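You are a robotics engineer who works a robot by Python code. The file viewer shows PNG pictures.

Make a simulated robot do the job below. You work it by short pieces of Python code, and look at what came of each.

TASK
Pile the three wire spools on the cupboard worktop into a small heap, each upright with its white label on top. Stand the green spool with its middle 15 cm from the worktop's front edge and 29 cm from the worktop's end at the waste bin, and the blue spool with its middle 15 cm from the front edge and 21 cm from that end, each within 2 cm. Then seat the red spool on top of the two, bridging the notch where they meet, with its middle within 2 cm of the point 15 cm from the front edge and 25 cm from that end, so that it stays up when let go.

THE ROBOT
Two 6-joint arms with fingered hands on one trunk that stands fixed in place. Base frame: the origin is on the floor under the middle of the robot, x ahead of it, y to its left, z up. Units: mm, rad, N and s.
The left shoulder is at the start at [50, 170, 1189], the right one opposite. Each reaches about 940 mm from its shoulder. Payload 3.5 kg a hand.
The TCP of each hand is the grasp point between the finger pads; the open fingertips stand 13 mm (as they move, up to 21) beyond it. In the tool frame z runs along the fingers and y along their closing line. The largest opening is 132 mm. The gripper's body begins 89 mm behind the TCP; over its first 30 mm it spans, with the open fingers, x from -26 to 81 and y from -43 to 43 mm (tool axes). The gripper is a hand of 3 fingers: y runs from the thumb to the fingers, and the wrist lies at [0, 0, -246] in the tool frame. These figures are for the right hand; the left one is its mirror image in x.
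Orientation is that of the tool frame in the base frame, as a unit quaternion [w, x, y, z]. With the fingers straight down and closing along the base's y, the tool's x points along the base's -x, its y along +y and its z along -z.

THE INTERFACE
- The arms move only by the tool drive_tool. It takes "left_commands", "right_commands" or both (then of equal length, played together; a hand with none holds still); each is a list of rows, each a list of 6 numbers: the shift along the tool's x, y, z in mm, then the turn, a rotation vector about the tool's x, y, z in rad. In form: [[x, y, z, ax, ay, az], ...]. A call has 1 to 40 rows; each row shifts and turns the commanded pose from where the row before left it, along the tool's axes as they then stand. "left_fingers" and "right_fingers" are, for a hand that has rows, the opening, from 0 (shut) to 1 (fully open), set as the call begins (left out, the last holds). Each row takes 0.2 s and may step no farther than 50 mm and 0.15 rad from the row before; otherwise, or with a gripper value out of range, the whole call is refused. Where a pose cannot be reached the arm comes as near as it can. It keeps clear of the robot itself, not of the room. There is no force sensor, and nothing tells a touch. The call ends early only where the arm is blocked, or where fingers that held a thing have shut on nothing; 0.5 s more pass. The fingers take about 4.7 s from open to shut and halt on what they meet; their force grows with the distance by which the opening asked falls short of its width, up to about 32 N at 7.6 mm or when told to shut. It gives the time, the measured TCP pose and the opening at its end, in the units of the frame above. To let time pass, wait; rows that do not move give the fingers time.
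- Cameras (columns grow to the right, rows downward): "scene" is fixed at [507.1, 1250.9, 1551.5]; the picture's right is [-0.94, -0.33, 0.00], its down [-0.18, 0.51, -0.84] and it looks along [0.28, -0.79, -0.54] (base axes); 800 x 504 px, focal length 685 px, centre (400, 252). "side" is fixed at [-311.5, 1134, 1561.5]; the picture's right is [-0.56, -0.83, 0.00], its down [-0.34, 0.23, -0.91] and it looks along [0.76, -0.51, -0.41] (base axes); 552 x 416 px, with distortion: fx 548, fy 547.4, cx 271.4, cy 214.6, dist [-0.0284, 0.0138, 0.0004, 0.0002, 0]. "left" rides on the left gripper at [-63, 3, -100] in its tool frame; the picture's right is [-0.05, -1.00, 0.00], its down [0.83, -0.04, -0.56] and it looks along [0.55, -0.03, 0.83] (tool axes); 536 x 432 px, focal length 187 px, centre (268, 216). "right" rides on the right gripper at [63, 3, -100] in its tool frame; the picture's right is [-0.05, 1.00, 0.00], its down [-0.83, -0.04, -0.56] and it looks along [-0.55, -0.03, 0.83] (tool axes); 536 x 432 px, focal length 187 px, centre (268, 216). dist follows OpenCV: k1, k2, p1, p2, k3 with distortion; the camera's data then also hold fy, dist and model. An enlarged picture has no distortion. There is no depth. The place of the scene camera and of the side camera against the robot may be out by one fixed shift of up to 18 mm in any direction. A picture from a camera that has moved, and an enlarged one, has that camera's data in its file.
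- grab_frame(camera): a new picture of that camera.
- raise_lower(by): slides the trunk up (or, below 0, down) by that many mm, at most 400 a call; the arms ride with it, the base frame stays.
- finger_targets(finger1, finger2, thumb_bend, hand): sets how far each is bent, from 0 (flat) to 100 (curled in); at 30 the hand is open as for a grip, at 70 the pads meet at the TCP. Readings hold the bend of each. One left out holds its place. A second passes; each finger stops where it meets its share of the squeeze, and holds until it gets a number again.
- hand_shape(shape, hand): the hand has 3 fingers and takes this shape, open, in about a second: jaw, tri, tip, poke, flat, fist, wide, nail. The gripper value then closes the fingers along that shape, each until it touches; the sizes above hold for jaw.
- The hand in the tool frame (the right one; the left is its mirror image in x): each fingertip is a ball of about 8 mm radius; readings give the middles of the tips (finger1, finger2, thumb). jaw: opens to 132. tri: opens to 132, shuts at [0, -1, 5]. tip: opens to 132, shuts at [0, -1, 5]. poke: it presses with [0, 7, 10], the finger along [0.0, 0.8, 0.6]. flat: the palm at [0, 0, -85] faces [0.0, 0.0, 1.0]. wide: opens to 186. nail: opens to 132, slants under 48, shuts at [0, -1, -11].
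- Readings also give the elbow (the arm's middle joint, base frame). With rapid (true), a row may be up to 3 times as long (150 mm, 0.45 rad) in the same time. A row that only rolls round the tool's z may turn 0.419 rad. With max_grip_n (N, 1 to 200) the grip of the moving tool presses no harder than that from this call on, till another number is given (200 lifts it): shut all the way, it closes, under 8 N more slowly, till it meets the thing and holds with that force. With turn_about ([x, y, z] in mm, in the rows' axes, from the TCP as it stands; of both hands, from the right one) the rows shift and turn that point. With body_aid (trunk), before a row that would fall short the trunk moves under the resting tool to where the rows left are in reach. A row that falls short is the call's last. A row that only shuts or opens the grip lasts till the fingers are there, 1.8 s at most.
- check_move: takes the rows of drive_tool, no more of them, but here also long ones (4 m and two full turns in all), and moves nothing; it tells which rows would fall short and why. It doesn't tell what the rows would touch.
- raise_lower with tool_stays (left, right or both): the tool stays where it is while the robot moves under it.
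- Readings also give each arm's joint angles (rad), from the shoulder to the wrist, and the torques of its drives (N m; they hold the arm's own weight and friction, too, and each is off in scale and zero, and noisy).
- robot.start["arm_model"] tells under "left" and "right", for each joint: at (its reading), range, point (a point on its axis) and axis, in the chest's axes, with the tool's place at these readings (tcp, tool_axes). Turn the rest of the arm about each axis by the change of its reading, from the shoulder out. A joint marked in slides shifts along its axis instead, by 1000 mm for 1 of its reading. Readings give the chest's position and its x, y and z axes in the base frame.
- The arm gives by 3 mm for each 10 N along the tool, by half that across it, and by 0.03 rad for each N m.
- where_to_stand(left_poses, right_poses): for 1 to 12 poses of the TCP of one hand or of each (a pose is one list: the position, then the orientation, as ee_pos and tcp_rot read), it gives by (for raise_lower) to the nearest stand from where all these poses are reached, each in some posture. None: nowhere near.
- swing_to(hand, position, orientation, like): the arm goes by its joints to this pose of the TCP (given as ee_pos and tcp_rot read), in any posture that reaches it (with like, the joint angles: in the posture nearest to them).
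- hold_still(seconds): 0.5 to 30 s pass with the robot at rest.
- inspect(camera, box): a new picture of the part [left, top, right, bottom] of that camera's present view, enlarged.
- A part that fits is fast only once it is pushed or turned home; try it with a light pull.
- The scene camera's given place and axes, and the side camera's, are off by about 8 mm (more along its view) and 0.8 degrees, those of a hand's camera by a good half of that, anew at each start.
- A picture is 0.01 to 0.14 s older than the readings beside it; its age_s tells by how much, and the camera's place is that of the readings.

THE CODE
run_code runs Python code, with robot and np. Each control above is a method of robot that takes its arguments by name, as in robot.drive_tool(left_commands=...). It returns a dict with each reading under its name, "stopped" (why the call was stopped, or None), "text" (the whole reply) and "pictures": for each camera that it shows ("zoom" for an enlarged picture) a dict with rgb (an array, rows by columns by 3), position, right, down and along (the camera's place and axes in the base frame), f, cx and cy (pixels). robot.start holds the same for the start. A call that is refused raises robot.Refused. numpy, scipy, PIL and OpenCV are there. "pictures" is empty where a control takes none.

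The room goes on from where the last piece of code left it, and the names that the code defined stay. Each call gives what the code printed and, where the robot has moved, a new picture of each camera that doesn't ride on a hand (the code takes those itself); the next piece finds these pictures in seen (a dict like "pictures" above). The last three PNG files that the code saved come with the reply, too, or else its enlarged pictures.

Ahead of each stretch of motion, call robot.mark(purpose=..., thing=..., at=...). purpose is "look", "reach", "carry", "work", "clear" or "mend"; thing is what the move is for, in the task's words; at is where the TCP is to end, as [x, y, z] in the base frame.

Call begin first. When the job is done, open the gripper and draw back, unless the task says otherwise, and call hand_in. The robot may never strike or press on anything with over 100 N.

Request:
begin()

```text
The code runs in /workdir/runs/start0.
time: 0.0
left_ee_pos: [514.4, 428.6, 1187.1]
left_tcp_rot: [0.001, 0.001, 1.0, 0.001]
left_grip_width: 131.7
left_shape: jaw
left_bend: [30.0, 30.0, 30.0]
left_fingertips: [[-12.3, 73.9, 5.2], [11.5, 74.6, 5.3], [-0.2, -75.0, 3.8]]
left_joint angles: [0.508, 2.004, 0.0, 0.166, 0.0, -2.004, 1.063]
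left_joint torques: [-1.26, 11.39, 0.48, 6.84, 0.16, 0.26, -0.06]
left_elbow: [434.3, 383.2, 1391.1]
right_ee_pos: [643.1, -80.1, 1111.7]
right_tcp_rot: [-0.001, 0.001, 1.0, -0.001]
right_grip_width: 132.2
right_shape: jaw
right_bend: [30.0, 30.0, 30.0]
right_fingertips: [[12.7, 74.3, 5.4], [-12.3, 74.3, 4.9], [-0.2, -74.9, 3.9]]
right_joint angles: [-0.15, 1.848, 0.0, 0.204, 0.0, -1.848, -1.421]
right_joint torques: [-0.04, 16.48, 0.35, 5.76, 0.01, -0.3, -0.04]
right_elbow: [547.4, -94.1, 1328.5]
trunk travel left (down, up): [-674.0, 36.0]
chest position: [0.6, 0.8, 1188.0]
chest axes: [[1.0, 0.0, -0.0002], [0.0, 1.0, -0.0004], [0.0002, 0.0004, 1.0]]
at 0 s; pictures: scene, side
```

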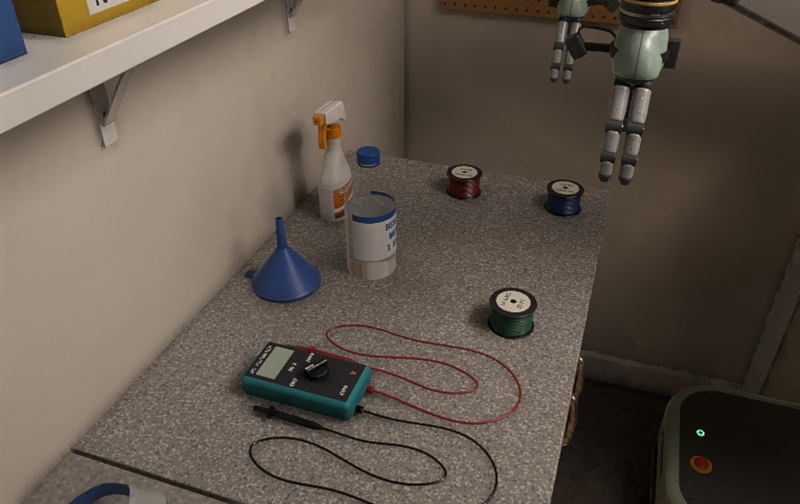

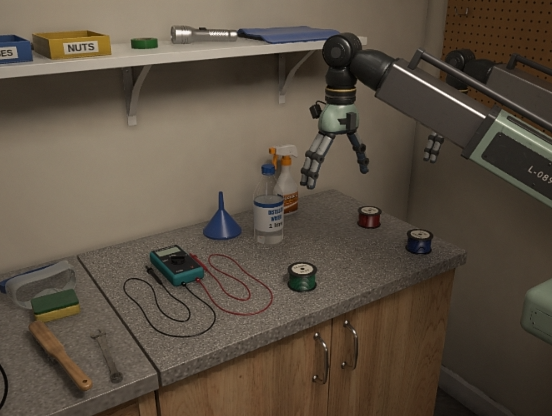

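```python
from PIL import Image
print(robot.start.keys())
for k,v in robot.start.items():
    if k not in('pictures','text'): print(k,v)
P0={}
for c in ['scene','side','left','right']:
    r=robot.grab_frame(camera=c)
    p=r['pictures'][c]; P0[c]=p
    print(c,{k:v for k,v in p.items() if k!='rgb'})
Image.fromarray(P0['left']['rgb']).resize((1072,864),Image.LANCZOS).save('l.png')
Image.fromarray(P0['right']['rgb']).resize((1072,864),Image.LANCZOS).save('r.png')
```

```text
dict_keys(['stopped', 'text', 'time', 'left_ee_pos', 'left_tcp_rot', 'left_grip_width', 'left_shape', 'left_bend', 'left_fingertips', 'left_joint angles', 'left_joint torques', 'left_elbow', 'right_ee_pos', 'right_tcp_rot', 'right_grip_width', 'right_shape', 'right_bend', 'right_fingertips', 'right_joint angles', 'right_joint torques', 'right_elbow', 'trunk travel left (down, up)', 'chest position', 'chest axes', 'pictures', 'arm_model'])
stopped None
time 0.0
left_ee_pos [514.4, 428.6, 1187.1]
left_tcp_rot [0.001, 0.001, 1.0, 0.001]
left_grip_width 131.7
left_shape jaw
left_bend [30.0, 30.0, 30.0]
left_fingertips [[-12.3, 73.9, 5.2], [11.5, 74.6, 5.3], [-0.2, -75.0, 3.8]]
left_joint angles [0.508, 2.004, 0.0, 0.166, 0.0, -2.004, 1.063]
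left_joint torques [-1.26, 11.39, 0.48, 6.84, 0.16, 0.26, -0.06]
left_elbow [434.3, 383.2, 1391.1]
right_ee_pos [643.1, -80.1, 1111.7]
right_tcp_rot [-0.001, 0.001, 1.0, -0.001]
right_grip_width 132.2
right_shape jaw
right_bend [30.0, 30.0, 30.0]
right_fingertips [[12.7, 74.3, 5.4], [-12.3, 74.3, 4.9], [-0.2, -74.9, 3.9]]
right_joint angles [-0.15, 1.848, 0.0, 0.204, 0.0, -1.848, -1.421]
right_joint torques [-0.04, 16.48, 0.35, 5.76, 0.01, -0.3, -0.04]
right_elbow [547.4, -94.1, 1328.5]
trunk travel left (down, up) [-674.0, 36.0]
chest position [0.6, 0.8, 1188.0]
chest axes [[1.0, 0.0, -0.0002], [0.0, 1.0, -0.0004], [0.0002, 0.0004, 1.0]]
arm_model {'left': {'at': [0.50824, 2.00434, 0.00017, 0.16563, 0.0, -2.00416, 1.06238], 'range': [[-1.8675, 1.8675], [0.66323, 2.40855], [0.0, 0.0], [0.0, 0.27925], [-2.86234, 2.86234], [-2.00713, 2.00713], [-3.00197, 3.00197]], 'point': [[49.8, 169.6, -129.2], [49.8, 169.5, 0.8], [287.6, 302.0, 126.9], [434.8, 383.9, 205.0], [434.8, 383.9, 205.0], [514.1, 428.1, 247.0], [514.1, 428.1, 182.0]], 'axis': [[-0.0002, -0.0004, 1.0], [0.4867, -0.8736, -0.0003], [0.0, 0.0, 0.0], [0.7927, 0.4415, 0.4204], [-0.7927, -0.4415, -0.4204], [0.4867, -0.8736, -0.0003], [-0.0003, -0.0005, 1.0]], 'slides': [False, False, False, True, False, False, False], 'tcp': [514.1, 428.2, 0.7], 'tool_axes': [[-1.0, 0.0, -0.0003], [0.0, 1.0, 0.0005], [0.0003, 0.0005, -1.0]]}, 'right': {'at': [-0.15062, 1.84883, 0.0, 0.20333, 0.0, -1.84883, -1.42017], 'range': [[-1.8675, 1.8675], [0.66323, 2.40855], [0.0, 0.0], [0.0, 0.27925], [-2.86234, 2.86234], [-2.00713, 2.00713], [-3.00197, 3.00197]], 'point': [[49.8, -170.4, -129.4], [49.8, -170.5, 0.6], [335.0, -127.2, 83.1], [547.3, -95.0, 144.4], [547.3, -95.0, 144.4], [642.4, -80.6, 171.9], [642.4, -80.5, 106.9]], 'axis': [[0.0002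, 0.0004, -1.0], [0.1501, -0.9887, -0.0004], [0.0, 0.0, 0.0], [0.9506, 0.1442, 0.2747], [0.9506, 0.1442, 0.2747], [0.1501, -0.9887, -0.0003], [0.0002, 0.0004, -1.0]], 'slides': [False, False, False, True, False, False, False], 'tcp': [642.5, -80.5, -74.4], 'tool_axes': [[-1.0, 0.0, -0.0002], [0.0, 1.0, 0.0004], [0.0002, 0.0004, -1.0]]}}
scene {'position': array([ 507.1, 1250.9, 1551.5]), 'right': array([-0.9426, -0.3338,  0.    ]), 'down': array([-0.1819,  0.5136, -0.8385]), 'along': array([ 0.2799, -0.7904, -0.5449]), 'f': 685.4, 'cx': 400.0, 'cy': 252.0, 'age_s': 0.046}
side {'position': array([-311.5, 1134. , 1561.5]), 'right': array([-0.5553, -0.8317,  0.    ]), 'down': array([-0.337 ,  0.225 , -0.9142]), 'along': array([ 0.7604, -0.5076, -0.4052]), 'f': 548.0, 'cx': 271.4, 'cy': 214.6, 'fy': 547.4, 'dist': array([-0.0284,  0.0138,  0.0004,  0.0002,  0.    ]), 'model': 'radial', 'age_s': 0.05}
left {'position': array([ 577.3,  432.5, 1288.2]), 'right': array([ 0.0515, -0.9987,  0.0024]), 'down': array([-0.8303, -0.0415,  0.5559]), 'along': array([-0.5551, -0.0305, -0.8313]), 'f': 186.9, 'cx': 268.0, 'cy': 216.0, 'age_s': 0.034}
right {'position': array([ 580.1,  -76.7, 1212.7]), 'right': array([ 0.0515,  0.9986, -0.0021]), 'down': array([ 0.8314, -0.0418,  0.5541]), 'along': array([ 0.5533, -0.0302, -0.8324]), 'f': 186.9, 'cx': 268.0, 'cy': 216.0, 'age_s': 0.04}
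at 0 s; pictures: l.png, r.png
```

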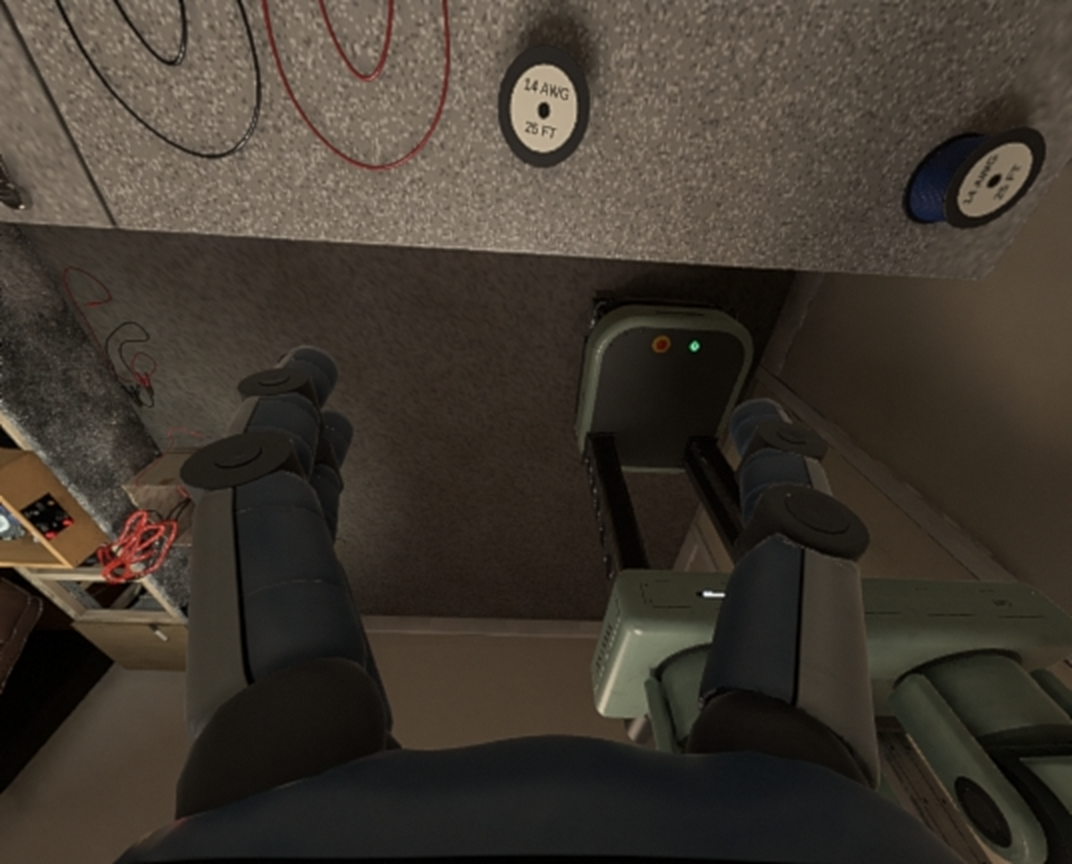

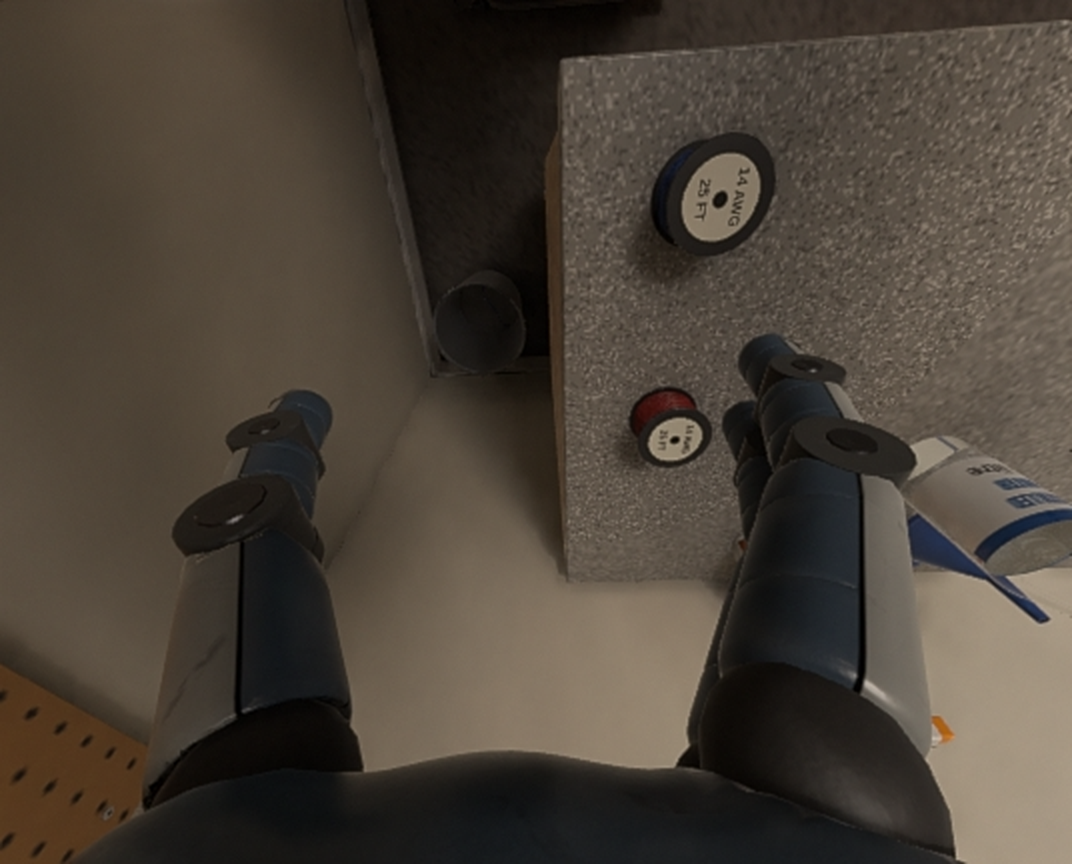

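```python
Z={}
def zoom(cam,box,name):
    r=robot.inspect(camera=cam,box=box); p=r['pictures']['zoom']; Z[name]=p
    print(name,p['rgb'].shape,{k:v for k,v in p.items() if k!='rgb'})
    Image.fromarray(p['rgb']).save(name+'.png'); return p
zoom('scene',[430,140,630,240],'s1')
zoom('side',[340,180,480,290],'d1')
zoom('right',[260,10,420,140],'r1')
```

```text
s1 (504, 800, 3) {'position': array([ 507.1, 1250.9, 1551.5]), 'right': array([-0.9426, -0.3338,  0.    ]), 'down': array([-0.1819,  0.5136, -0.8385]), 'along': array([ 0.2799, -0.7904, -0.5449]), 'f': 2741.6, 'cx': -120.0, 'cy': 500.0, 'age_s': 0.046}
d1 (417, 552, 3) {'position': array([-311.5, 1134. , 1561.5]), 'right': array([-0.5553, -0.8317,  0.    ]), 'down': array([-0.337 ,  0.225 , -0.9142]), 'along': array([ 0.7604, -0.5076, -0.4052]), 'f': 2068.2, 'cx': -248.9, 'cy': 131.2, 'age_s': 0.05}
r1 (432, 536, 3) {'position': array([ 580.1,  -76.7, 1212.7]), 'right': array([ 0.0515,  0.9986, -0.0021]), 'down': array([ 0.8314, -0.0418,  0.5541]), 'along': array([ 0.5533, -0.0302, -0.8324]), 'f': 621.0, 'cx': 28.7, 'cy': 684.6, 'age_s': 0.04}
at 0 s; pictures: s1.png, d1.png, r1.png
```

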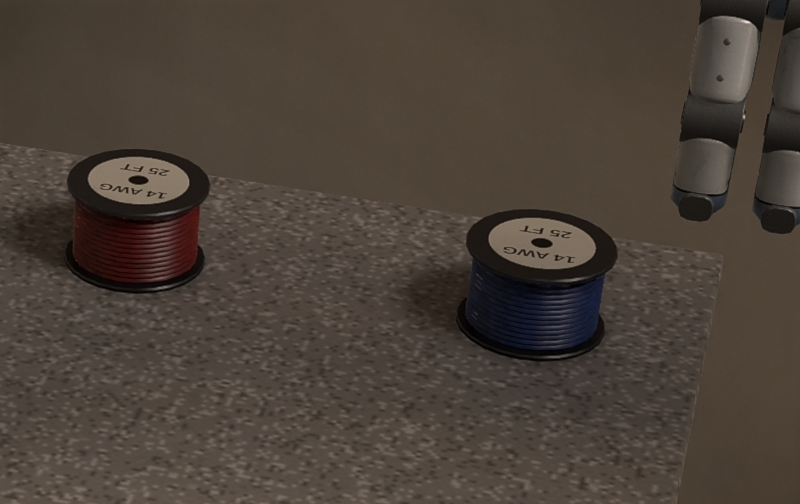

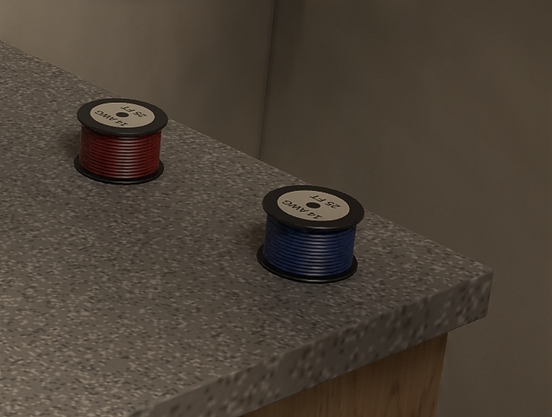

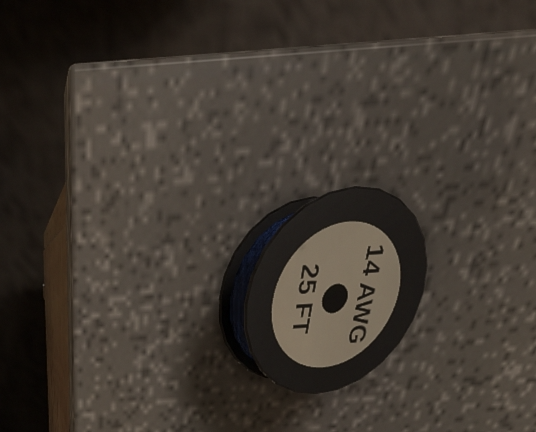

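```python
zoom('scene',[450,270,610,370],'s2')
zoom('side',[255,240,355,315],'d2')
zoom('right',[270,180,400,300],'r2')
```

```text
s2 (504, 800, 3) {'position': array([ 507.1, 1250.9, 1551.5]), 'right': array([-0.9426, -0.3338,  0.    ]), 'down': array([-0.1819,  0.5136, -0.8385]), 'along': array([ 0.2799, -0.7904, -0.5449]), 'f': 3427.1, 'cx': -250.0, 'cy': -88.0, 'age_s': 0.046}
d2 (417, 552, 3) {'position': array([-311.5, 1134. , 1561.5]), 'right': array([-0.5553, -0.8317,  0.    ]), 'down': array([-0.337 ,  0.225 , -0.9142]), 'along': array([ 0.7604, -0.5076, -0.4052]), 'f': 3022.2, 'cx': 90.3, 'cy': -139.2, 'age_s': 0.05}
r2 (432, 536, 3) {'position': array([ 580.1,  -76.7, 1212.7]), 'right': array([ 0.0515,  0.9986, -0.0021]), 'down': array([ 0.8314, -0.0418,  0.5541]), 'along': array([ 0.5533, -0.0302, -0.8324]), 'f': 672.8, 'cx': 26.8, 'cy': 129.6, 'age_s': 0.04}
at 0 s; pictures: s2.png, d2.png, r2.png
```

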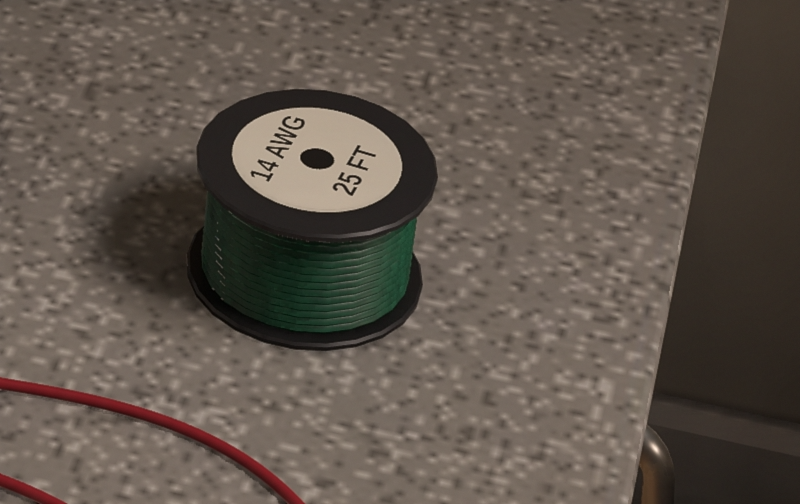

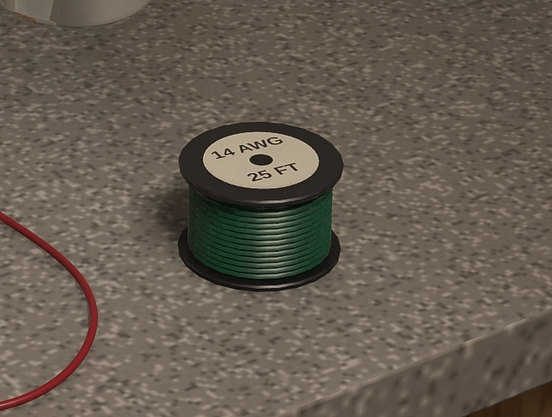

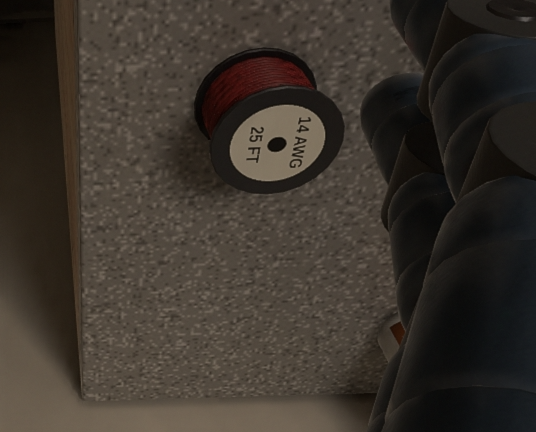

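```python
zoom('left',[200,10,350,135],'l1')
zoom('left',[416,50,536,150],'l2')
zoom('left',[0,30,120,130],'l3')
```

```text
l1 (432, 536, 3) {'position': array([ 577.3,  432.5, 1288.2]), 'right': array([ 0.0515, -0.9987,  0.0024]), 'down': array([-0.8303, -0.0415,  0.5559]), 'along': array([-0.5551, -0.0305, -0.8313]), 'f': 645.9, 'cx': 243.8, 'cy': 711.9, 'age_s': 0.034}
l2 (432, 536, 3) {'position': array([ 577.3,  432.5, 1288.2]), 'right': array([ 0.0515, -0.9987,  0.0024]), 'down': array([-0.8303, -0.0415,  0.5559]), 'along': array([-0.5551, -0.0305, -0.8313]), 'f': 807.3, 'cx': -621.8, 'cy': 717.1, 'age_s': 0.034}
l3 (432, 536, 3) {'position': array([ 577.3,  432.5, 1288.2]), 'right': array([ 0.0515, -0.9987,  0.0024]), 'down': array([-0.8303, -0.0415,  0.5559]), 'along': array([-0.5551, -0.0305, -0.8313]), 'f': 807.3, 'cx': 1157.8, 'cy': 803.5, 'age_s': 0.034}
at 0 s; pictures: l1.png, l2.png, l3.png
```

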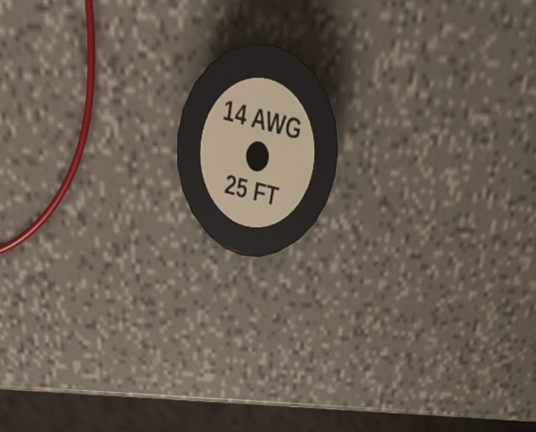

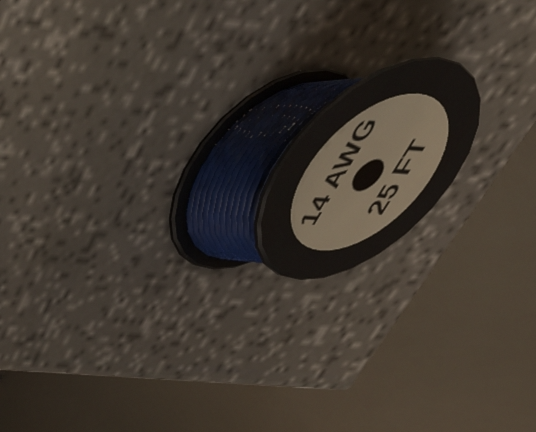

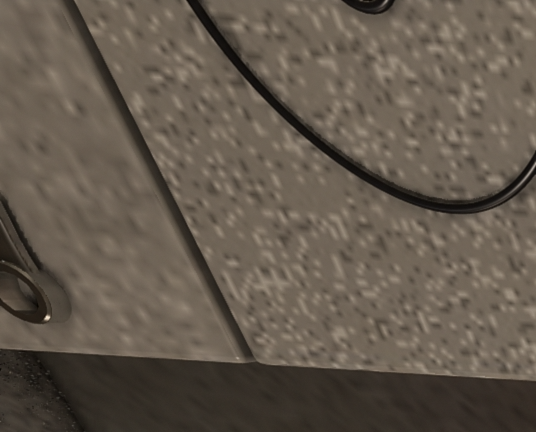

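```python
def ray(p,u,v):
    d=p['along']+p['right']*(u-p['cx'])/p['f']+p['down']*(v-p['cy'])/p.get('fy',p['f'])
    return np.array(p['position'],float),d/np.linalg.norm(d)
def tri(obs):
    A=np.zeros((3,3));b=np.zeros(3)
    for p,u,v in obs:
        o,d=ray(p,u,v);M=np.eye(3)-np.outer(d,d);A+=M;b+=M@o
    X=np.linalg.solve(A,b)
    res=[np.linalg.norm(np.cross(X-ray(*o)[0],ray(*o)[1])) for o in obs]
    return X.round(1),np.round(res,1)
def onz(p,u,v,z):
    o,d=ray(p,u,v);return o+d*(z-o[2])/d[2]
def proj(p,X):
    d=np.array(X)-p['position'];z=d@p['along']
    return np.array([p['cx']+p['f']*(d@p['right'])/z,p['cy']+p.get('fy',p['f'])*(d@p['down'])/z]).T
OBS={'red':[('s1',138.5,180),('d1',122.5,114.5),('r2',276.5,144.5)],
'blue':[('s1',541.5,243),('d1',313,205),('r1',335,298),('l2',368,175)],
'green':[('s2',317,158.5),('d2',261,159.5),('l1',257.5,156)],
'FR':[('s1',722,254),('d1',493,271),('r1',72,66),('l2',349,389)],
}
for k,o in OBS.items(): print(k,tri([(Z[n],u,v) for n,u,v in o]))
zoom('side',[110,345,210,416],'d3')
zoom('scene',[40,410,160,490],'s3')
zoom('side',[40,225,140,300],'d4')
```

```text
red (array([792. ,  41.4, 919.6]), array([18.5, 17.5,  3.2]))
blue (array([594.6,  43.1, 917.1]), array([19.8, 15.8,  2.6,  8. ]))
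green (array([619.5, 423. , 914.4]), array([14.2, 13.6,  6.2]))
FR (array([511.4, -60.6, 870.5]), array([23. , 17.2,  4.3,  8.5]))
d3 (417, 552, 3) {'position': array([-311.5, 1134. , 1561.5]), 'right': array([-0.5553, -0.8317,  0.    ]), 'down': array([-0.337 ,  0.225 , -0.9142]), 'along': array([ 0.7604, -0.5076, -0.4052]), 'f': 3002.1, 'cx': 889.0, 'cy': -704.9, 'age_s': 0.05}
s3 (504, 800, 3) {'position': array([ 507.1, 1250.9, 1551.5]), 'right': array([-0.9426, -0.3338,  0.    ]), 'down': array([-0.1819,  0.5136, -0.8385]), 'along': array([ 0.2799, -0.7904, -0.5449]), 'f': 4318.1, 'cx': 2290.0, 'cy': -995.4, 'age_s': 0.046}
d4 (417, 552, 3) {'position': array([-311.5, 1134. , 1561.5]), 'right': array([-0.5553, -0.8317,  0.    ]), 'down': array([-0.337 ,  0.225 , -0.9142]), 'along': array([ 0.7604, -0.5076, -0.4052]), 'f': 2994.7, 'cx': 1271.2, 'cy': -54.7, 'age_s': 0.05}
at 0 s; pictures: d3.png, s3.png, d4.png
```

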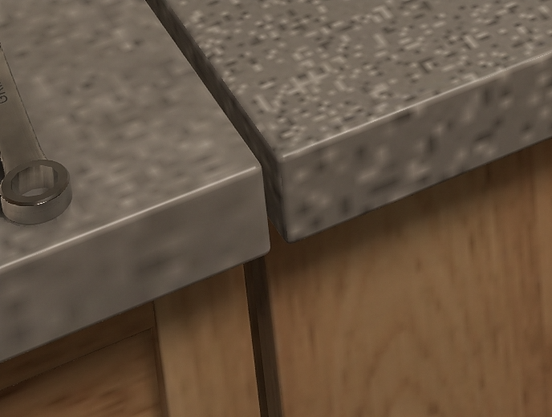

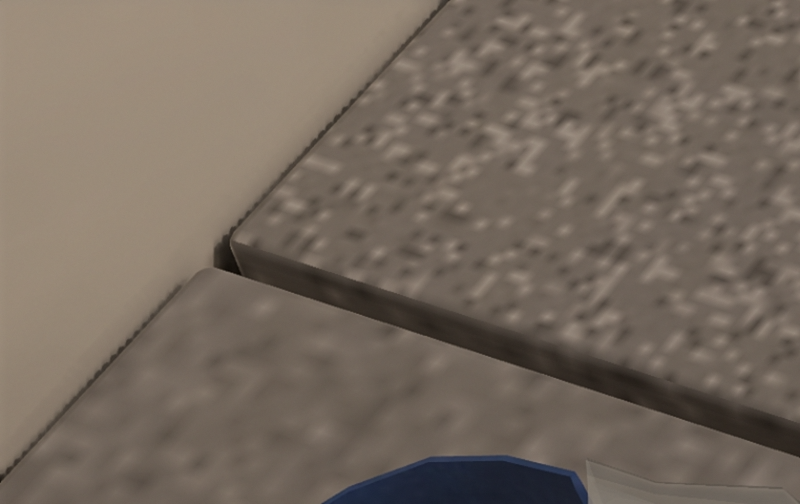

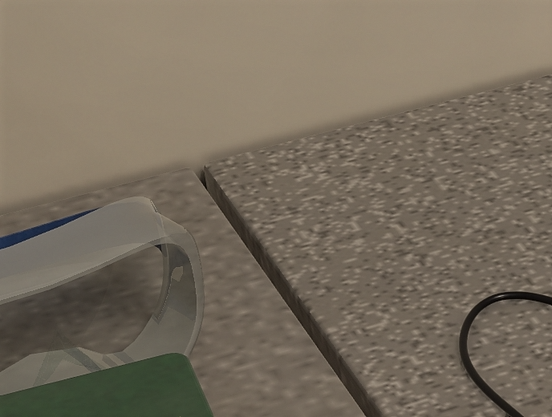

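```python
from scipy.spatial.transform import Rotation as Rot
import cv2
def q2R(q): return Rot.from_quat([q[1],q[2],q[3],q[0]]).as_matrix()
def R2q(R):
    q=Rot.from_matrix(R).as_quat(); return [q[3],q[0],q[1],q[2]]
S=robot.start
def tips(st,h): return np.array(st[h+'_ee_pos'])+np.array(st[h+'_fingertips'])@q2R(st[h+'_tcp_rot']).T
def mark(name,pts):
    im=Z[name]['rgb'].copy()
    for X in pts:
        u,v=proj(Z[name],X); print(name,np.round(X),round(u,1),round(v,1))
        if abs(u)<3000 and abs(v)<3000: cv2.circle(im,(int(round(u)),int(round(v))),2,(255,255,0),-1)
    Image.fromarray(im).save(name+'.png')
zoom('scene',[520,50,680,200],'s4'); zoom('side',[285,120,385,200],'d5'); zoom('side',[405,110,495,180],'d6')
for n in ['s4','d5','d6']: mark(n,list(tips(S,'left'))+list(tips(S,'right')))
```

```text
s4 (504, 800, 3) {'position': array([ 507.1, 1250.9, 1551.5]), 'right': array([-0.9426, -0.3338,  0.    ]), 'down': array([-0.1819,  0.5136, -0.8385]), 'along': array([ 0.2799, -0.7904, -0.5449]), 'f': 2303.0, 'cx': -272.0, 'cy': 678.7, 'age_s': 0.046}
d5 (417, 552, 3) {'position': array([-311.5, 1134. , 1561.5]), 'right': array([-0.5553, -0.8317,  0.    ]), 'down': array([-0.337 ,  0.225 , -0.9142]), 'along': array([ 0.7604, -0.5076, -0.4052]), 'f': 2848.2, 'cx': -55.3, 'cy': 493.2, 'age_s': 0.05}
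d6 (417, 552, 3) {'position': array([-311.5, 1134. , 1561.5]), 'right': array([-0.5553, -0.8317,  0.    ]), 'down': array([-0.337 ,  0.225 , -0.9142]), 'along': array([ 0.7604, -0.5076, -0.4052]), 'f': 3235.8, 'cx': -782.7, 'cy': 622.0, 'age_s': 0.05}
s4 [ 527.  502. 1182.] 394.9 453.1
s4 [ 503.  503. 1182.] 465.5 465.1
s4 [ 514.  354. 1183.] 466.8 291.5
s4 [ 631.   -6. 1106.] 277.5 144.9
s4 [ 656.   -6. 1107.] 232.1 138.8
s4 [ 643. -155. 1108.] 292.7 58.0
d5 [ 527.  502. 1182.] 97.6 294.0
d5 [ 503.  503. 1182.] 133.0 312.4
d5 [ 514.  354. 1183.] 405.2 231.8
d5 [ 631.   -6. 1106.] 762.6 189.7
d5 [ 656.   -6. 1107.] 726.0 176.7
d5 [ 643. -155. 1108.] 931.7 134.2
d6 [ 527.  502. 1182.] -609.0 395.7
d6 [ 503.  503. 1182.] -568.8 416.5
d6 [ 514.  354. 1183.] -259.5 325.1
d6 [ 631.   -6. 1106.] 146.6 277.2
d6 [ 656.   -6. 1107.] 105.0 262.4
d6 [ 643. -155. 1108.] 338.6 214.2
at 0 s; pictures: s4.png, d5.png, d6.png
```

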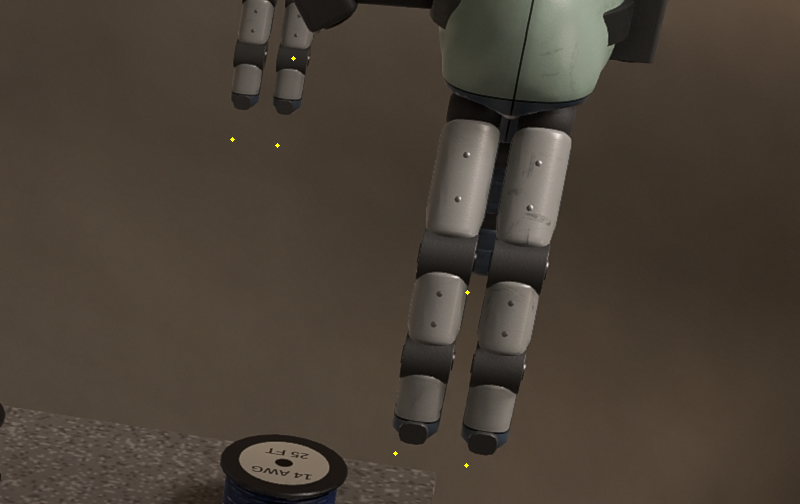

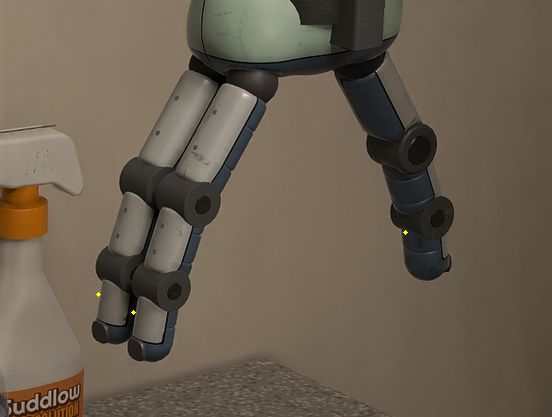

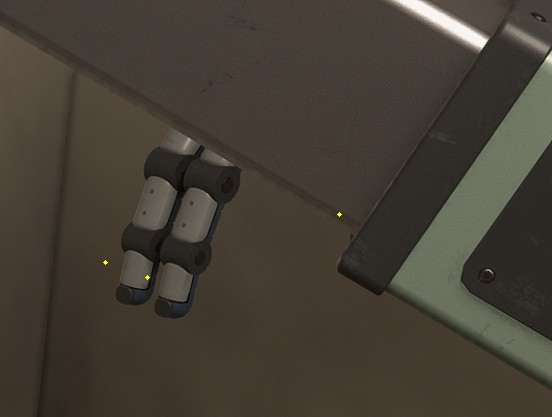

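```python
zoom('right',[110,140,440,280],'r3'); mark('r3',tips(S,'right'))
zoom('left',[110,140,440,280],'l4'); mark('l4',tips(S,'left'))
for n in ['r3','l4']:
    Image.open(n+'.png').resize((1072,864),Image.LANCZOS).save(n+'.png')
zoom('scene',[290,90,450,290],'s5')
```

```text
r3 (432, 536, 3) {'position': array([ 580.1,  -76.7, 1212.7]), 'right': array([ 0.0515,  0.9986, -0.0021]), 'down': array([ 0.8314, -0.0418,  0.5541]), 'along': array([ 0.5533, -0.0302, -0.8324]), 'f': 303.5, 'cx': 256.6, 'cy': 225.7, 'age_s': 0.04}
r3 [ 631.   -6. 1106.] 451.9 172.5
r3 [ 656.   -6. 1107.] 434.3 228.0
r3 [ 643. -155. 1108.] 74.3 220.0
l4 (432, 536, 3) {'position': array([ 577.3,  432.5, 1288.2]), 'right': array([ 0.0515, -0.9987,  0.0024]), 'down': array([-0.8303, -0.0415,  0.5559]), 'along': array([-0.5551, -0.0305, -0.8313]), 'f': 303.5, 'cx': 256.6, 'cy': 225.7, 'age_s': 0.034}
l4 [ 527.  502. 1182.] 63.1 172.4
l4 [ 503.  503. 1182.] 78.6 224.8
l4 [ 514.  354. 1183.] 440.0 218.5
s5 (504, 800, 3) {'position': array([ 507.1, 1250.9, 1551.5]), 'right': array([-0.9426, -0.3338,  0.    ]), 'down': array([-0.1819,  0.5136, -0.8385]), 'along': array([ 0.2799, -0.7904, -0.5449]), 'f': 1727.2, 'cx': 475.6, 'cy': 408.2, 'age_s': 0.046}
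at 0 s; pictures: r3.png, l4.png, s5.png
```

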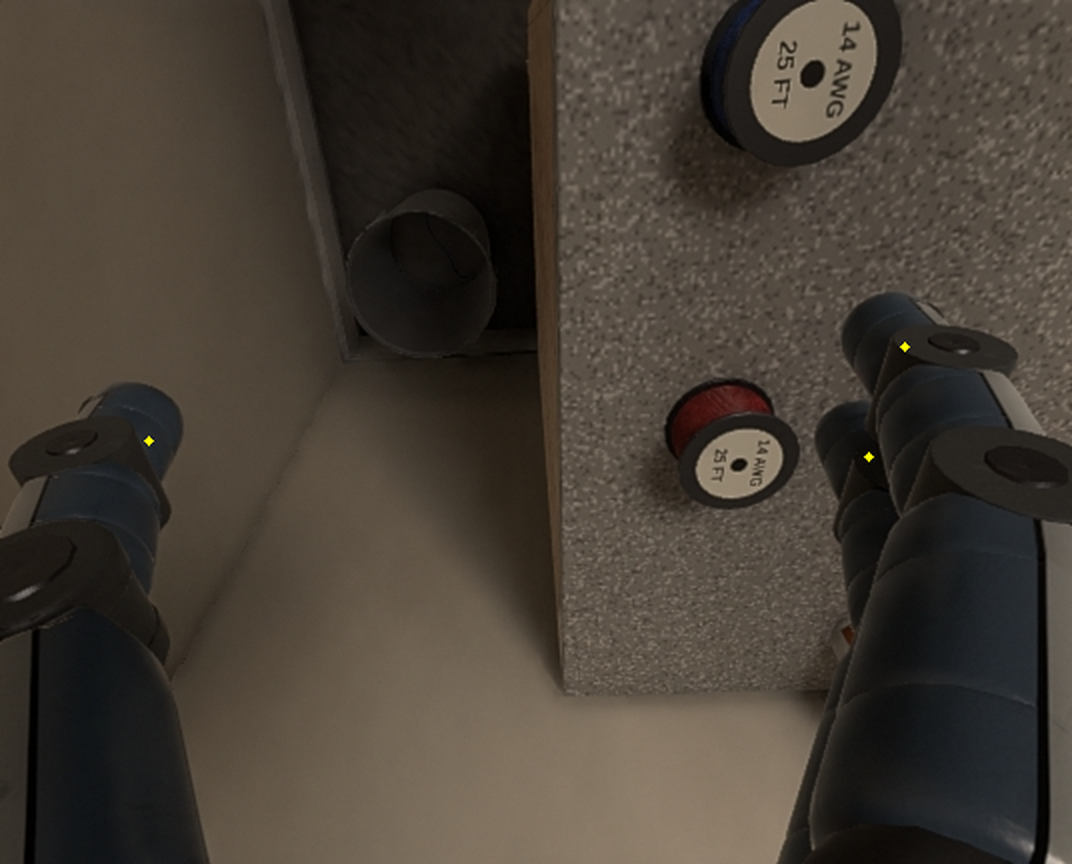

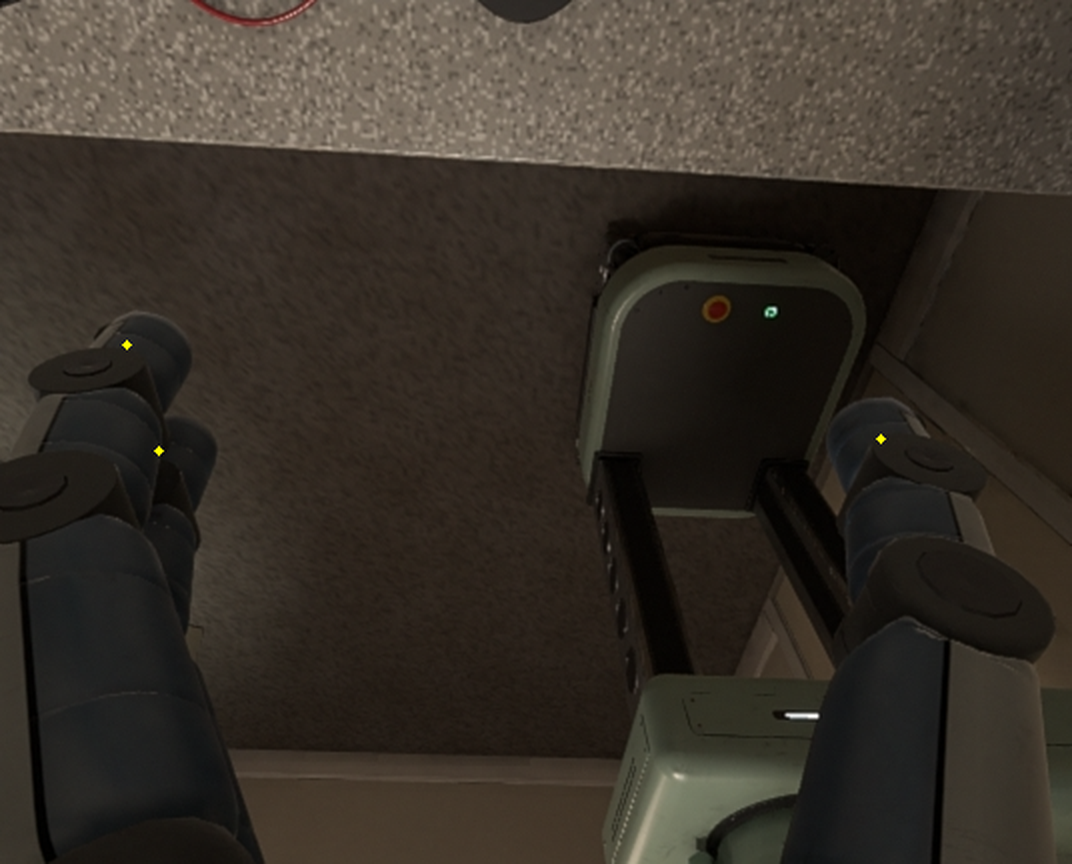

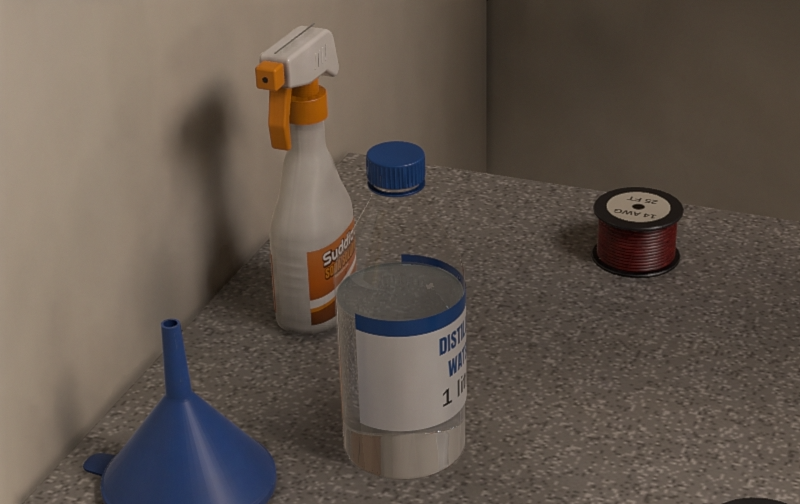

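```python
from scipy.optimize import least_squares
CAM={'s':0,'d':1,'l':2,'r':3}
def corr(p,c):
    A=np.stack([p['right'],p['down'],p['along']],1)
    q=dict(p);q['position']=np.array(p['position'])+A@c[:3]
    B=A@Rot.from_rotvec(c[3:]).as_matrix()
    q['right'],q['down'],q['along']=B.T;return q
TL=tips(S,'left');TR=tips(S,'right')
obs=[]  # (pic, point name or coords, u, v, sigma px)
for k,o in OBS.items():
    for n,u,v in o: obs.append((n,k,u,v,1.0 if k!='FR' else 2.5))
obs+=[('d3','FL',281,158,4),('l3','FL',257,362,4),('s3','BL',231,240,4),('d4','BL',205,166,3),
 ('r2','BR',82,399,2),('s5','BR',346,153,3),('d5','BR',268,360,4)]
obs+=[('s4',TL[0],417,420,3),('s4',TL[1],486,431,3),('s4',TR[1],246,96,2),('s4',TR[0],288,100,2),
('d5',TL[0],115,323,3),('d5',TL[1],151,341,3),('d5',TL[2],425,260,3),('d6',TR[0],176,301,3),('d6',TR[1],136,288,3),
('r3',TR[0],445,169,3),('r3',TR[1],428,220,3),('r3',TR[2],69,212,3),('l4',TL[0],71.5,178,3),('l4',TL[1],88,228,3),('l4',TL[2],436,219.5,3)]
PTS={'red':[792,41,1],'blue':[595,43,1],'green':[620,423,1],'FR':[511,-60,0],'FL':[511,840,0],'BL':[1090,840,0],'BR':[1090,-60,0]}
def solve(verbose=True):
    global C,W,zt,H
    names=list(PTS)
    def unpack(x):
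        C=x[:24].reshape(4,6);zt,h=x[24:26]
        W={n:np.array([x[26+2*i],x[27+2*i],zt+h*PTS[n][2]]) for i,n in enumerate(names)}
        return C,zt,h,W
    sig=np.array([[12]*3+[.014]*3]*2+[[4]*3+[.007]*3]*2)
    def f(x):
        C,zt,h,W=unpack(x);r=[]
        for n,k,u,v,s in obs:
            X=W[k] if isinstance(k,str) else k
            r+=list((proj(corr(Z[n],C[CAM[n[0]]]),X)-[u,v])/s)
        return np.r_[r,(C/sig).ravel()]
    x0=np.r_[np.zeros(24),870,47,np.ravel([PTS[n][:2] for n in names])]
    s=least_squares(f,x0,x_scale=np.r_[sig.ravel(),np.ones(len(x0)-24)*5])
    C,zt,H,W=unpack(s.x)
    sd=np.sqrt(np.diag(np.linalg.inv(s.jac.T@s.jac)))
    np.set_printoptions(suppress=True,precision=3,linewidth=150)
    print('cost',s.cost,'zt',zt,'H',H,sd[24:26]);print(C)
    for i,n in enumerate(names):print(n,W[n].round(1),sd[26+2*i:28+2*i].round(1))
    if verbose:
        for o,r in zip(obs,s.fun[:2*len(obs)].reshape(-1,2)):
            if np.abs(r).max()>1.3: print(o[0],o[1],r.round(1))
solve()
def cz(n): return corr(Z[n],C[CAM[n[0]]])
for n,k,pts in [('l1','green',[(177,152),(338,150),(257,43),(255,256)]),('s2','green',[(197,155),(437,175),(305,89)]),('r1','blue',[(426,260),(355,187),(315,393)]),('r2','red',[(344,130),(265,193)])]:
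    print(n,[round(np.linalg.norm(onz(cz(n),u,v,zt+H)-W[k]),1) for u,v in pts])
```

```text
cost 10.348193666227584 zt 867.2846553730787 H 46.9766171820156 [1.488 0.841]
[[-9.455 -8.23  -1.739 -0.023  0.002  0.005]
 [ 4.124 -6.531  9.133  0.005 -0.01   0.003]
 [-1.685 -1.51  -3.496 -0.004  0.002 -0.002]
 [ 2.8    1.621  0.126 -0.01  -0.002  0.   ]]
red [801.2  49.6 914.3] [1.2 1.2]
blue [600.4  49.6 914.3] [0.8 1. ]
green [625.  429.6 914.3] [0.9 0.8]
FR [517.4 -54.4 867.3] [1.  1.5]
FL [518.9 844.2 867.3] [2.1 2.3]
BL [1098.8  845.   867.3] [4.3 2.7]
BR [1098.   -54.8  867.3] [3.4 2.6]
r3 [ 630.538   -5.786 1106.177] [ 0.2 -1.4]
l1 [np.float64(35.6), np.float64(35.8), np.float64(35.7), np.float64(36.3)]
s2 [np.float64(36.0), np.float64(35.8), np.float64(34.4)]
r1 [np.float64(34.9), np.float64(35.8), np.float64(35.4)]
r2 [np.float64(35.6), np.float64(34.4)]
at 0 s; pictures: none, as the robot has not moved
```

```python
from scipy.spatial.transform import Slerp
from math import comb
RD=np.diag([-1.,1,-1])
ST=dict(robot.start)
CMD={h:[np.array(ST[h+'_ee_pos'],float),RD.copy()] for h in('left','right')}
def bez(P,t):
    n=len(P)-1;t=np.asarray(t)[:,None]
    return sum(comb(n,i)*t**i*(1-t)**(n-i)*np.array(P[i],float) for i in range(n+1))
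def path(h,ctrl,R1=None,vmax=40,wmax=.12,start=None,rot=(0,1),nmin=3):
    p0,R0=start or CMD[h]; R1=R0 if R1 is None else R1
    P=bez([p0]+list(ctrl),np.linspace(0,1,400));s=np.r_[0,np.cumsum(np.linalg.norm(np.diff(P,axis=0),axis=1))]
    rv=Rot.from_matrix(R0.T@R1).as_rotvec();ang=np.linalg.norm(rv)
    n=max(nmin,int(np.ceil(1.5*max(s[-1]/vmax,ang/wmax/(rot[1]-rot[0])))))
    t=np.arange(1,n+1)/n;e=3*t**2-2*t**3
    return [(np.array([np.interp(a*s[-1],s,P[:,k]) for k in range(3)]),R0@Rot.from_rotvec(rv*np.clip((a-rot[0])/(rot[1]-rot[0]),0,1)).as_matrix()) for a in e]
def rows(h,poses):
    p,R=CMD[h];out=[]
    for q,Q in poses:
        out.append([float(x) for x in np.r_[R.T@(q-p),Rot.from_matrix(R.T@Q).as_rotvec()]]);p,R=q,Q
    return out
def report(h):
    e=Rot.from_matrix(q2R(ST[h+'_tcp_rot'])@CMD[h][1].T).as_rotvec()
    print('t',ST['time'],'stopped',ST['stopped'],'| pos',ST[h+'_ee_pos'],'cmd',CMD[h][0].round(1),'rot err',e.round(3),'width',ST[h+'_grip_width'])
    print('  tips',ST[h+'_fingertips'],'bend',ST[h+'_bend'],'\n  q',ST[h+'_joint angles'],'tau',ST[h+'_joint torques'],'chest',ST['chest position'])
def go(h,poses,fingers=None,**kw):
    global ST
    a={h+'_commands':rows(h,poses)}
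    if fingers is not None:a[h+'_fingers']=fingers
    ST=robot.drive_tool(**a,**kw);CMD[h]=[poses[-1][0].copy(),poses[-1][1].copy()];report(h)
    if ST['stopped']:print(ST['text'])
    return ST
def chk(h,poses): print(robot.check_move(**{h+'_commands':rows(h,poses)})['text'][:600])
def ori(yaw,tilt): return Rot.from_euler('z',yaw,degrees=True).as_matrix()@RD@Rot.from_euler('y',tilt,degrees=True).as_matrix()
A=np.array
print('bottle',onz(cz('s5'),404,447,zt),'spray',onz(cz('s5'),315,315,zt))
chk('left',[(A([625,430,980.]),RD),(A([625,430,905.]),RD),(A([645,330,960.]),RD),(A([668,235,905.]),RD),(A([668,235,1000.]),RD),(A([560,420,1080.]),RD)])
for yaw,tilt in [(90,-12),(75,-15),(-90,12)]:
    Rb=ori(yaw,tilt);print(yaw,tilt,Rb[:,2],'cam side',Rb[:,0])
    chk('right',[(A([600,40,980.]),Rb),(A([600,47,905.]),Rb),(A([630,100,950.]),Rb),(A([668,152,905.]),Rb),(A([668,140,980.]),Rb)])
for yaw,tilt in [(17,-25),(30,-28),(45,-30)]:
    Rr=ori(yaw,tilt);print(yaw,tilt,Rr[:,2])
    chk('right',[(A([770,40,980.]),Rr),(A([796,48,905.]),Rr),(A([790,48,990.]),Rr),(A([663,193,990.]),Rr),(A([663,193,952.]),Rr)])
```

```text
bottle [883.847 356.663 867.285] spray [1012.007  215.983  867.285]
every row is in reach
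left fingertips at the last pose, as now bent (base frame): [[572.0, 494.0, 1076.0], [548.0, 494.0, 1076.0], [560.0, 345.0, 1077.0]]
90 -12 [ 0.     0.208 -0.978] cam side [-0.    -0.978 -0.208]
every row is in reach
right fingertips at the last pose, as now bent (base frame): [[594.0, 129.0, 974.0], [594.0, 153.0, 979.0], [743.0, 141.0, 978.0]]
75 -15 [ 0.067  0.25  -0.966] cam side [-0.25  -0.933 -0.259]
every row is in reach
right fingertips at the last pose, as now bent (base frame): [[593.0, 149.0, 974.0], [599.0, 172.0, 980.0], [740.0, 122.0, 978.0]]
-90 12 [-0.     0.208 -0.978] cam side [-0.     0.978  0.208]
every row is in reach
right fingertips at the last pose, as now bent (base frame): [[742.0, 153.0, 979.0], [742.0, 129.0, 974.0], [593.0, 141.0, 978.0]]
17 -25 [ 0.404  0.124 -0.906]
every row is in reach
right fingertips at the last pose, as now bent (base frame): [[633.0, 261.0, 944.0], [653.0, 268.0, 954.0], [686.0, 122.0, 950.0]]
30 -28 [ 0.407  0.235 -0.883]
every row is in reach
right fingertips at the last pose, as now bent (base frame): [[618.0, 253.0, 944.0], [637.0, 264.0, 955.0], [702.0, 129.0, 950.0]]
45 -30 [ 0.354  0.354 -0.866]
every row is in reach
right fingertips at the last pose, as now bent (base frame): [[605.0, 240.0, 943.0], [619.0, 254.0, 955.0], [717.0, 141.0, 950.0]]
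at 0 s; pictures: scene, side
```

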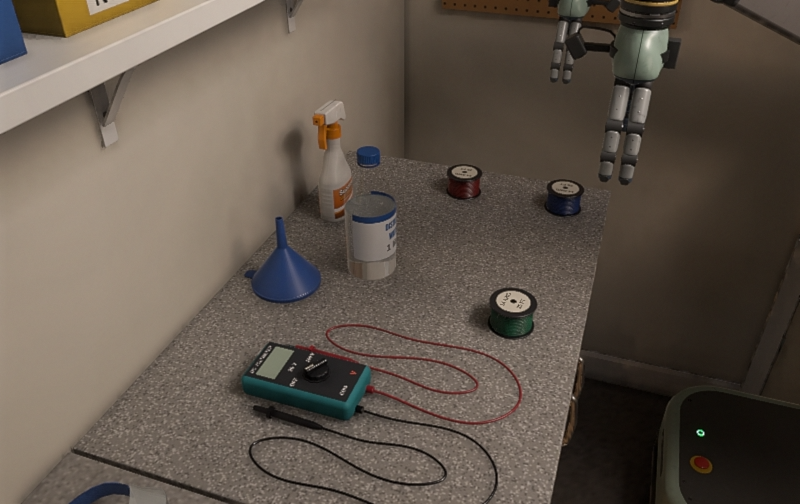

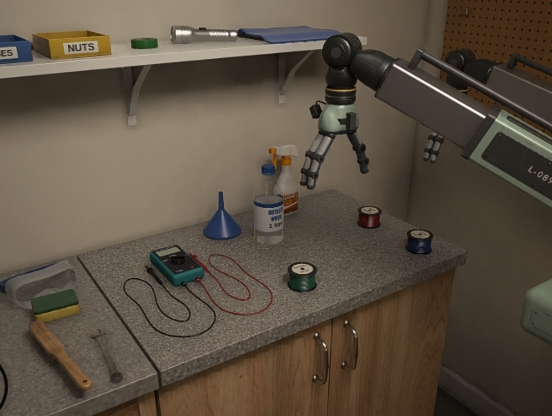

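```python
robot.mark(purpose='reach',thing='green spool',at=[625,430,905])
go('left',path('left',[[625,430,1090],[625,430,955]]),fingers=0.8)
zoom('left',[110,60,440,320],'l5'); zoom('scene',[430,190,630,360],'s6'); zoom('side',[250,200,360,305],'d7')
def markc(name,pts):
    im=Z[name]['rgb'].copy()
    for X in pts:
        u,v=proj(cz(name),X); print(name,np.round(X),round(u,1),round(v,1))
        if abs(u)<3000 and abs(v)<3000: cv2.circle(im,(int(round(u)),int(round(v))),1,(255,255,0),-1)
    Image.fromarray(im).save(name+'.png')
for n in ['l5','s6','d7']: markc(n,list(tips(ST,'left'))+[W['green']])
```

```text
t 3.1 stopped None | pos [625.1, 430.5, 955.1] cmd [625. 430. 955.] rot err [ 0.002 -0.002 -0.002] width 104.6
  tips [[-12.2, 60.5, 4.8], [11.8, 60.2, 5.2], [0.2, -61.6, 3.4]] bend [38.0, 38.0, 39.0] 
  q [0.426, 1.593, 0.0, 0.211, 0.0, -1.593, 1.145] tau [-1.37, 13.74, 0.44, 0.48, 0.13, 0.21, -0.02] chest [0.8, 0.8, 1188.0]
l5 (432, 536, 3) {'position': array([ 688.9,  433.5, 1056.4]), 'right': array([ 0.052, -0.999, -0.001]), 'down': array([-0.83 , -0.044,  0.556]), 'along': array([-0.555, -0.029, -0.831]), 'f': 303.5, 'cx': 256.6, 'cy': 258.2, 'age_s': 0.05}
s6 (504, 800, 3) {'position': array([ 507.1, 1250.9, 1551.5]), 'right': array([-0.943, -0.334,  0.   ]), 'down': array([-0.182,  0.514, -0.839]), 'along': array([ 0.28 , -0.79 , -0.545]), 'f': 2032.0, 'cx': 14.6, 'cy': 183.8, 'age_s': 0.03}
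d7 (417, 552, 3) {'position': array([-311.5, 1134. , 1561.5]), 'right': array([-0.555, -0.832,  0.   ]), 'down': array([-0.337,  0.225, -0.914]), 'along': array([ 0.76 , -0.508, -0.405]), 'f': 2171.7, 'cx': 142.6, 'cy': 57.9, 'age_s': 0.033}
l5 [637. 491. 950.] 106.3 212.8
l5 [613. 491. 950.] 119.5 262.6
l5 [625. 369. 952.] 404.8 255.7
l5 [625. 430. 914.] 260.6 210.2
s6 [637. 491. 950.] 305.9 340.9
s6 [613. 491. 950.] 355.8 351.7
s6 [625. 369. 952.] 380.9 205.2
s6 [625. 430. 914.] 350.7 329.8
d7 [637. 491. 950.] 170.2 238.9
d7 [613. 491. 950.] 193.5 255.7
d7 [625. 369. 952.] 346.2 192.5
d7 [625. 430. 914.] 265.4 272.5
at 3 s; pictures: scene, side, l5.png, s6.png, d7.png
```

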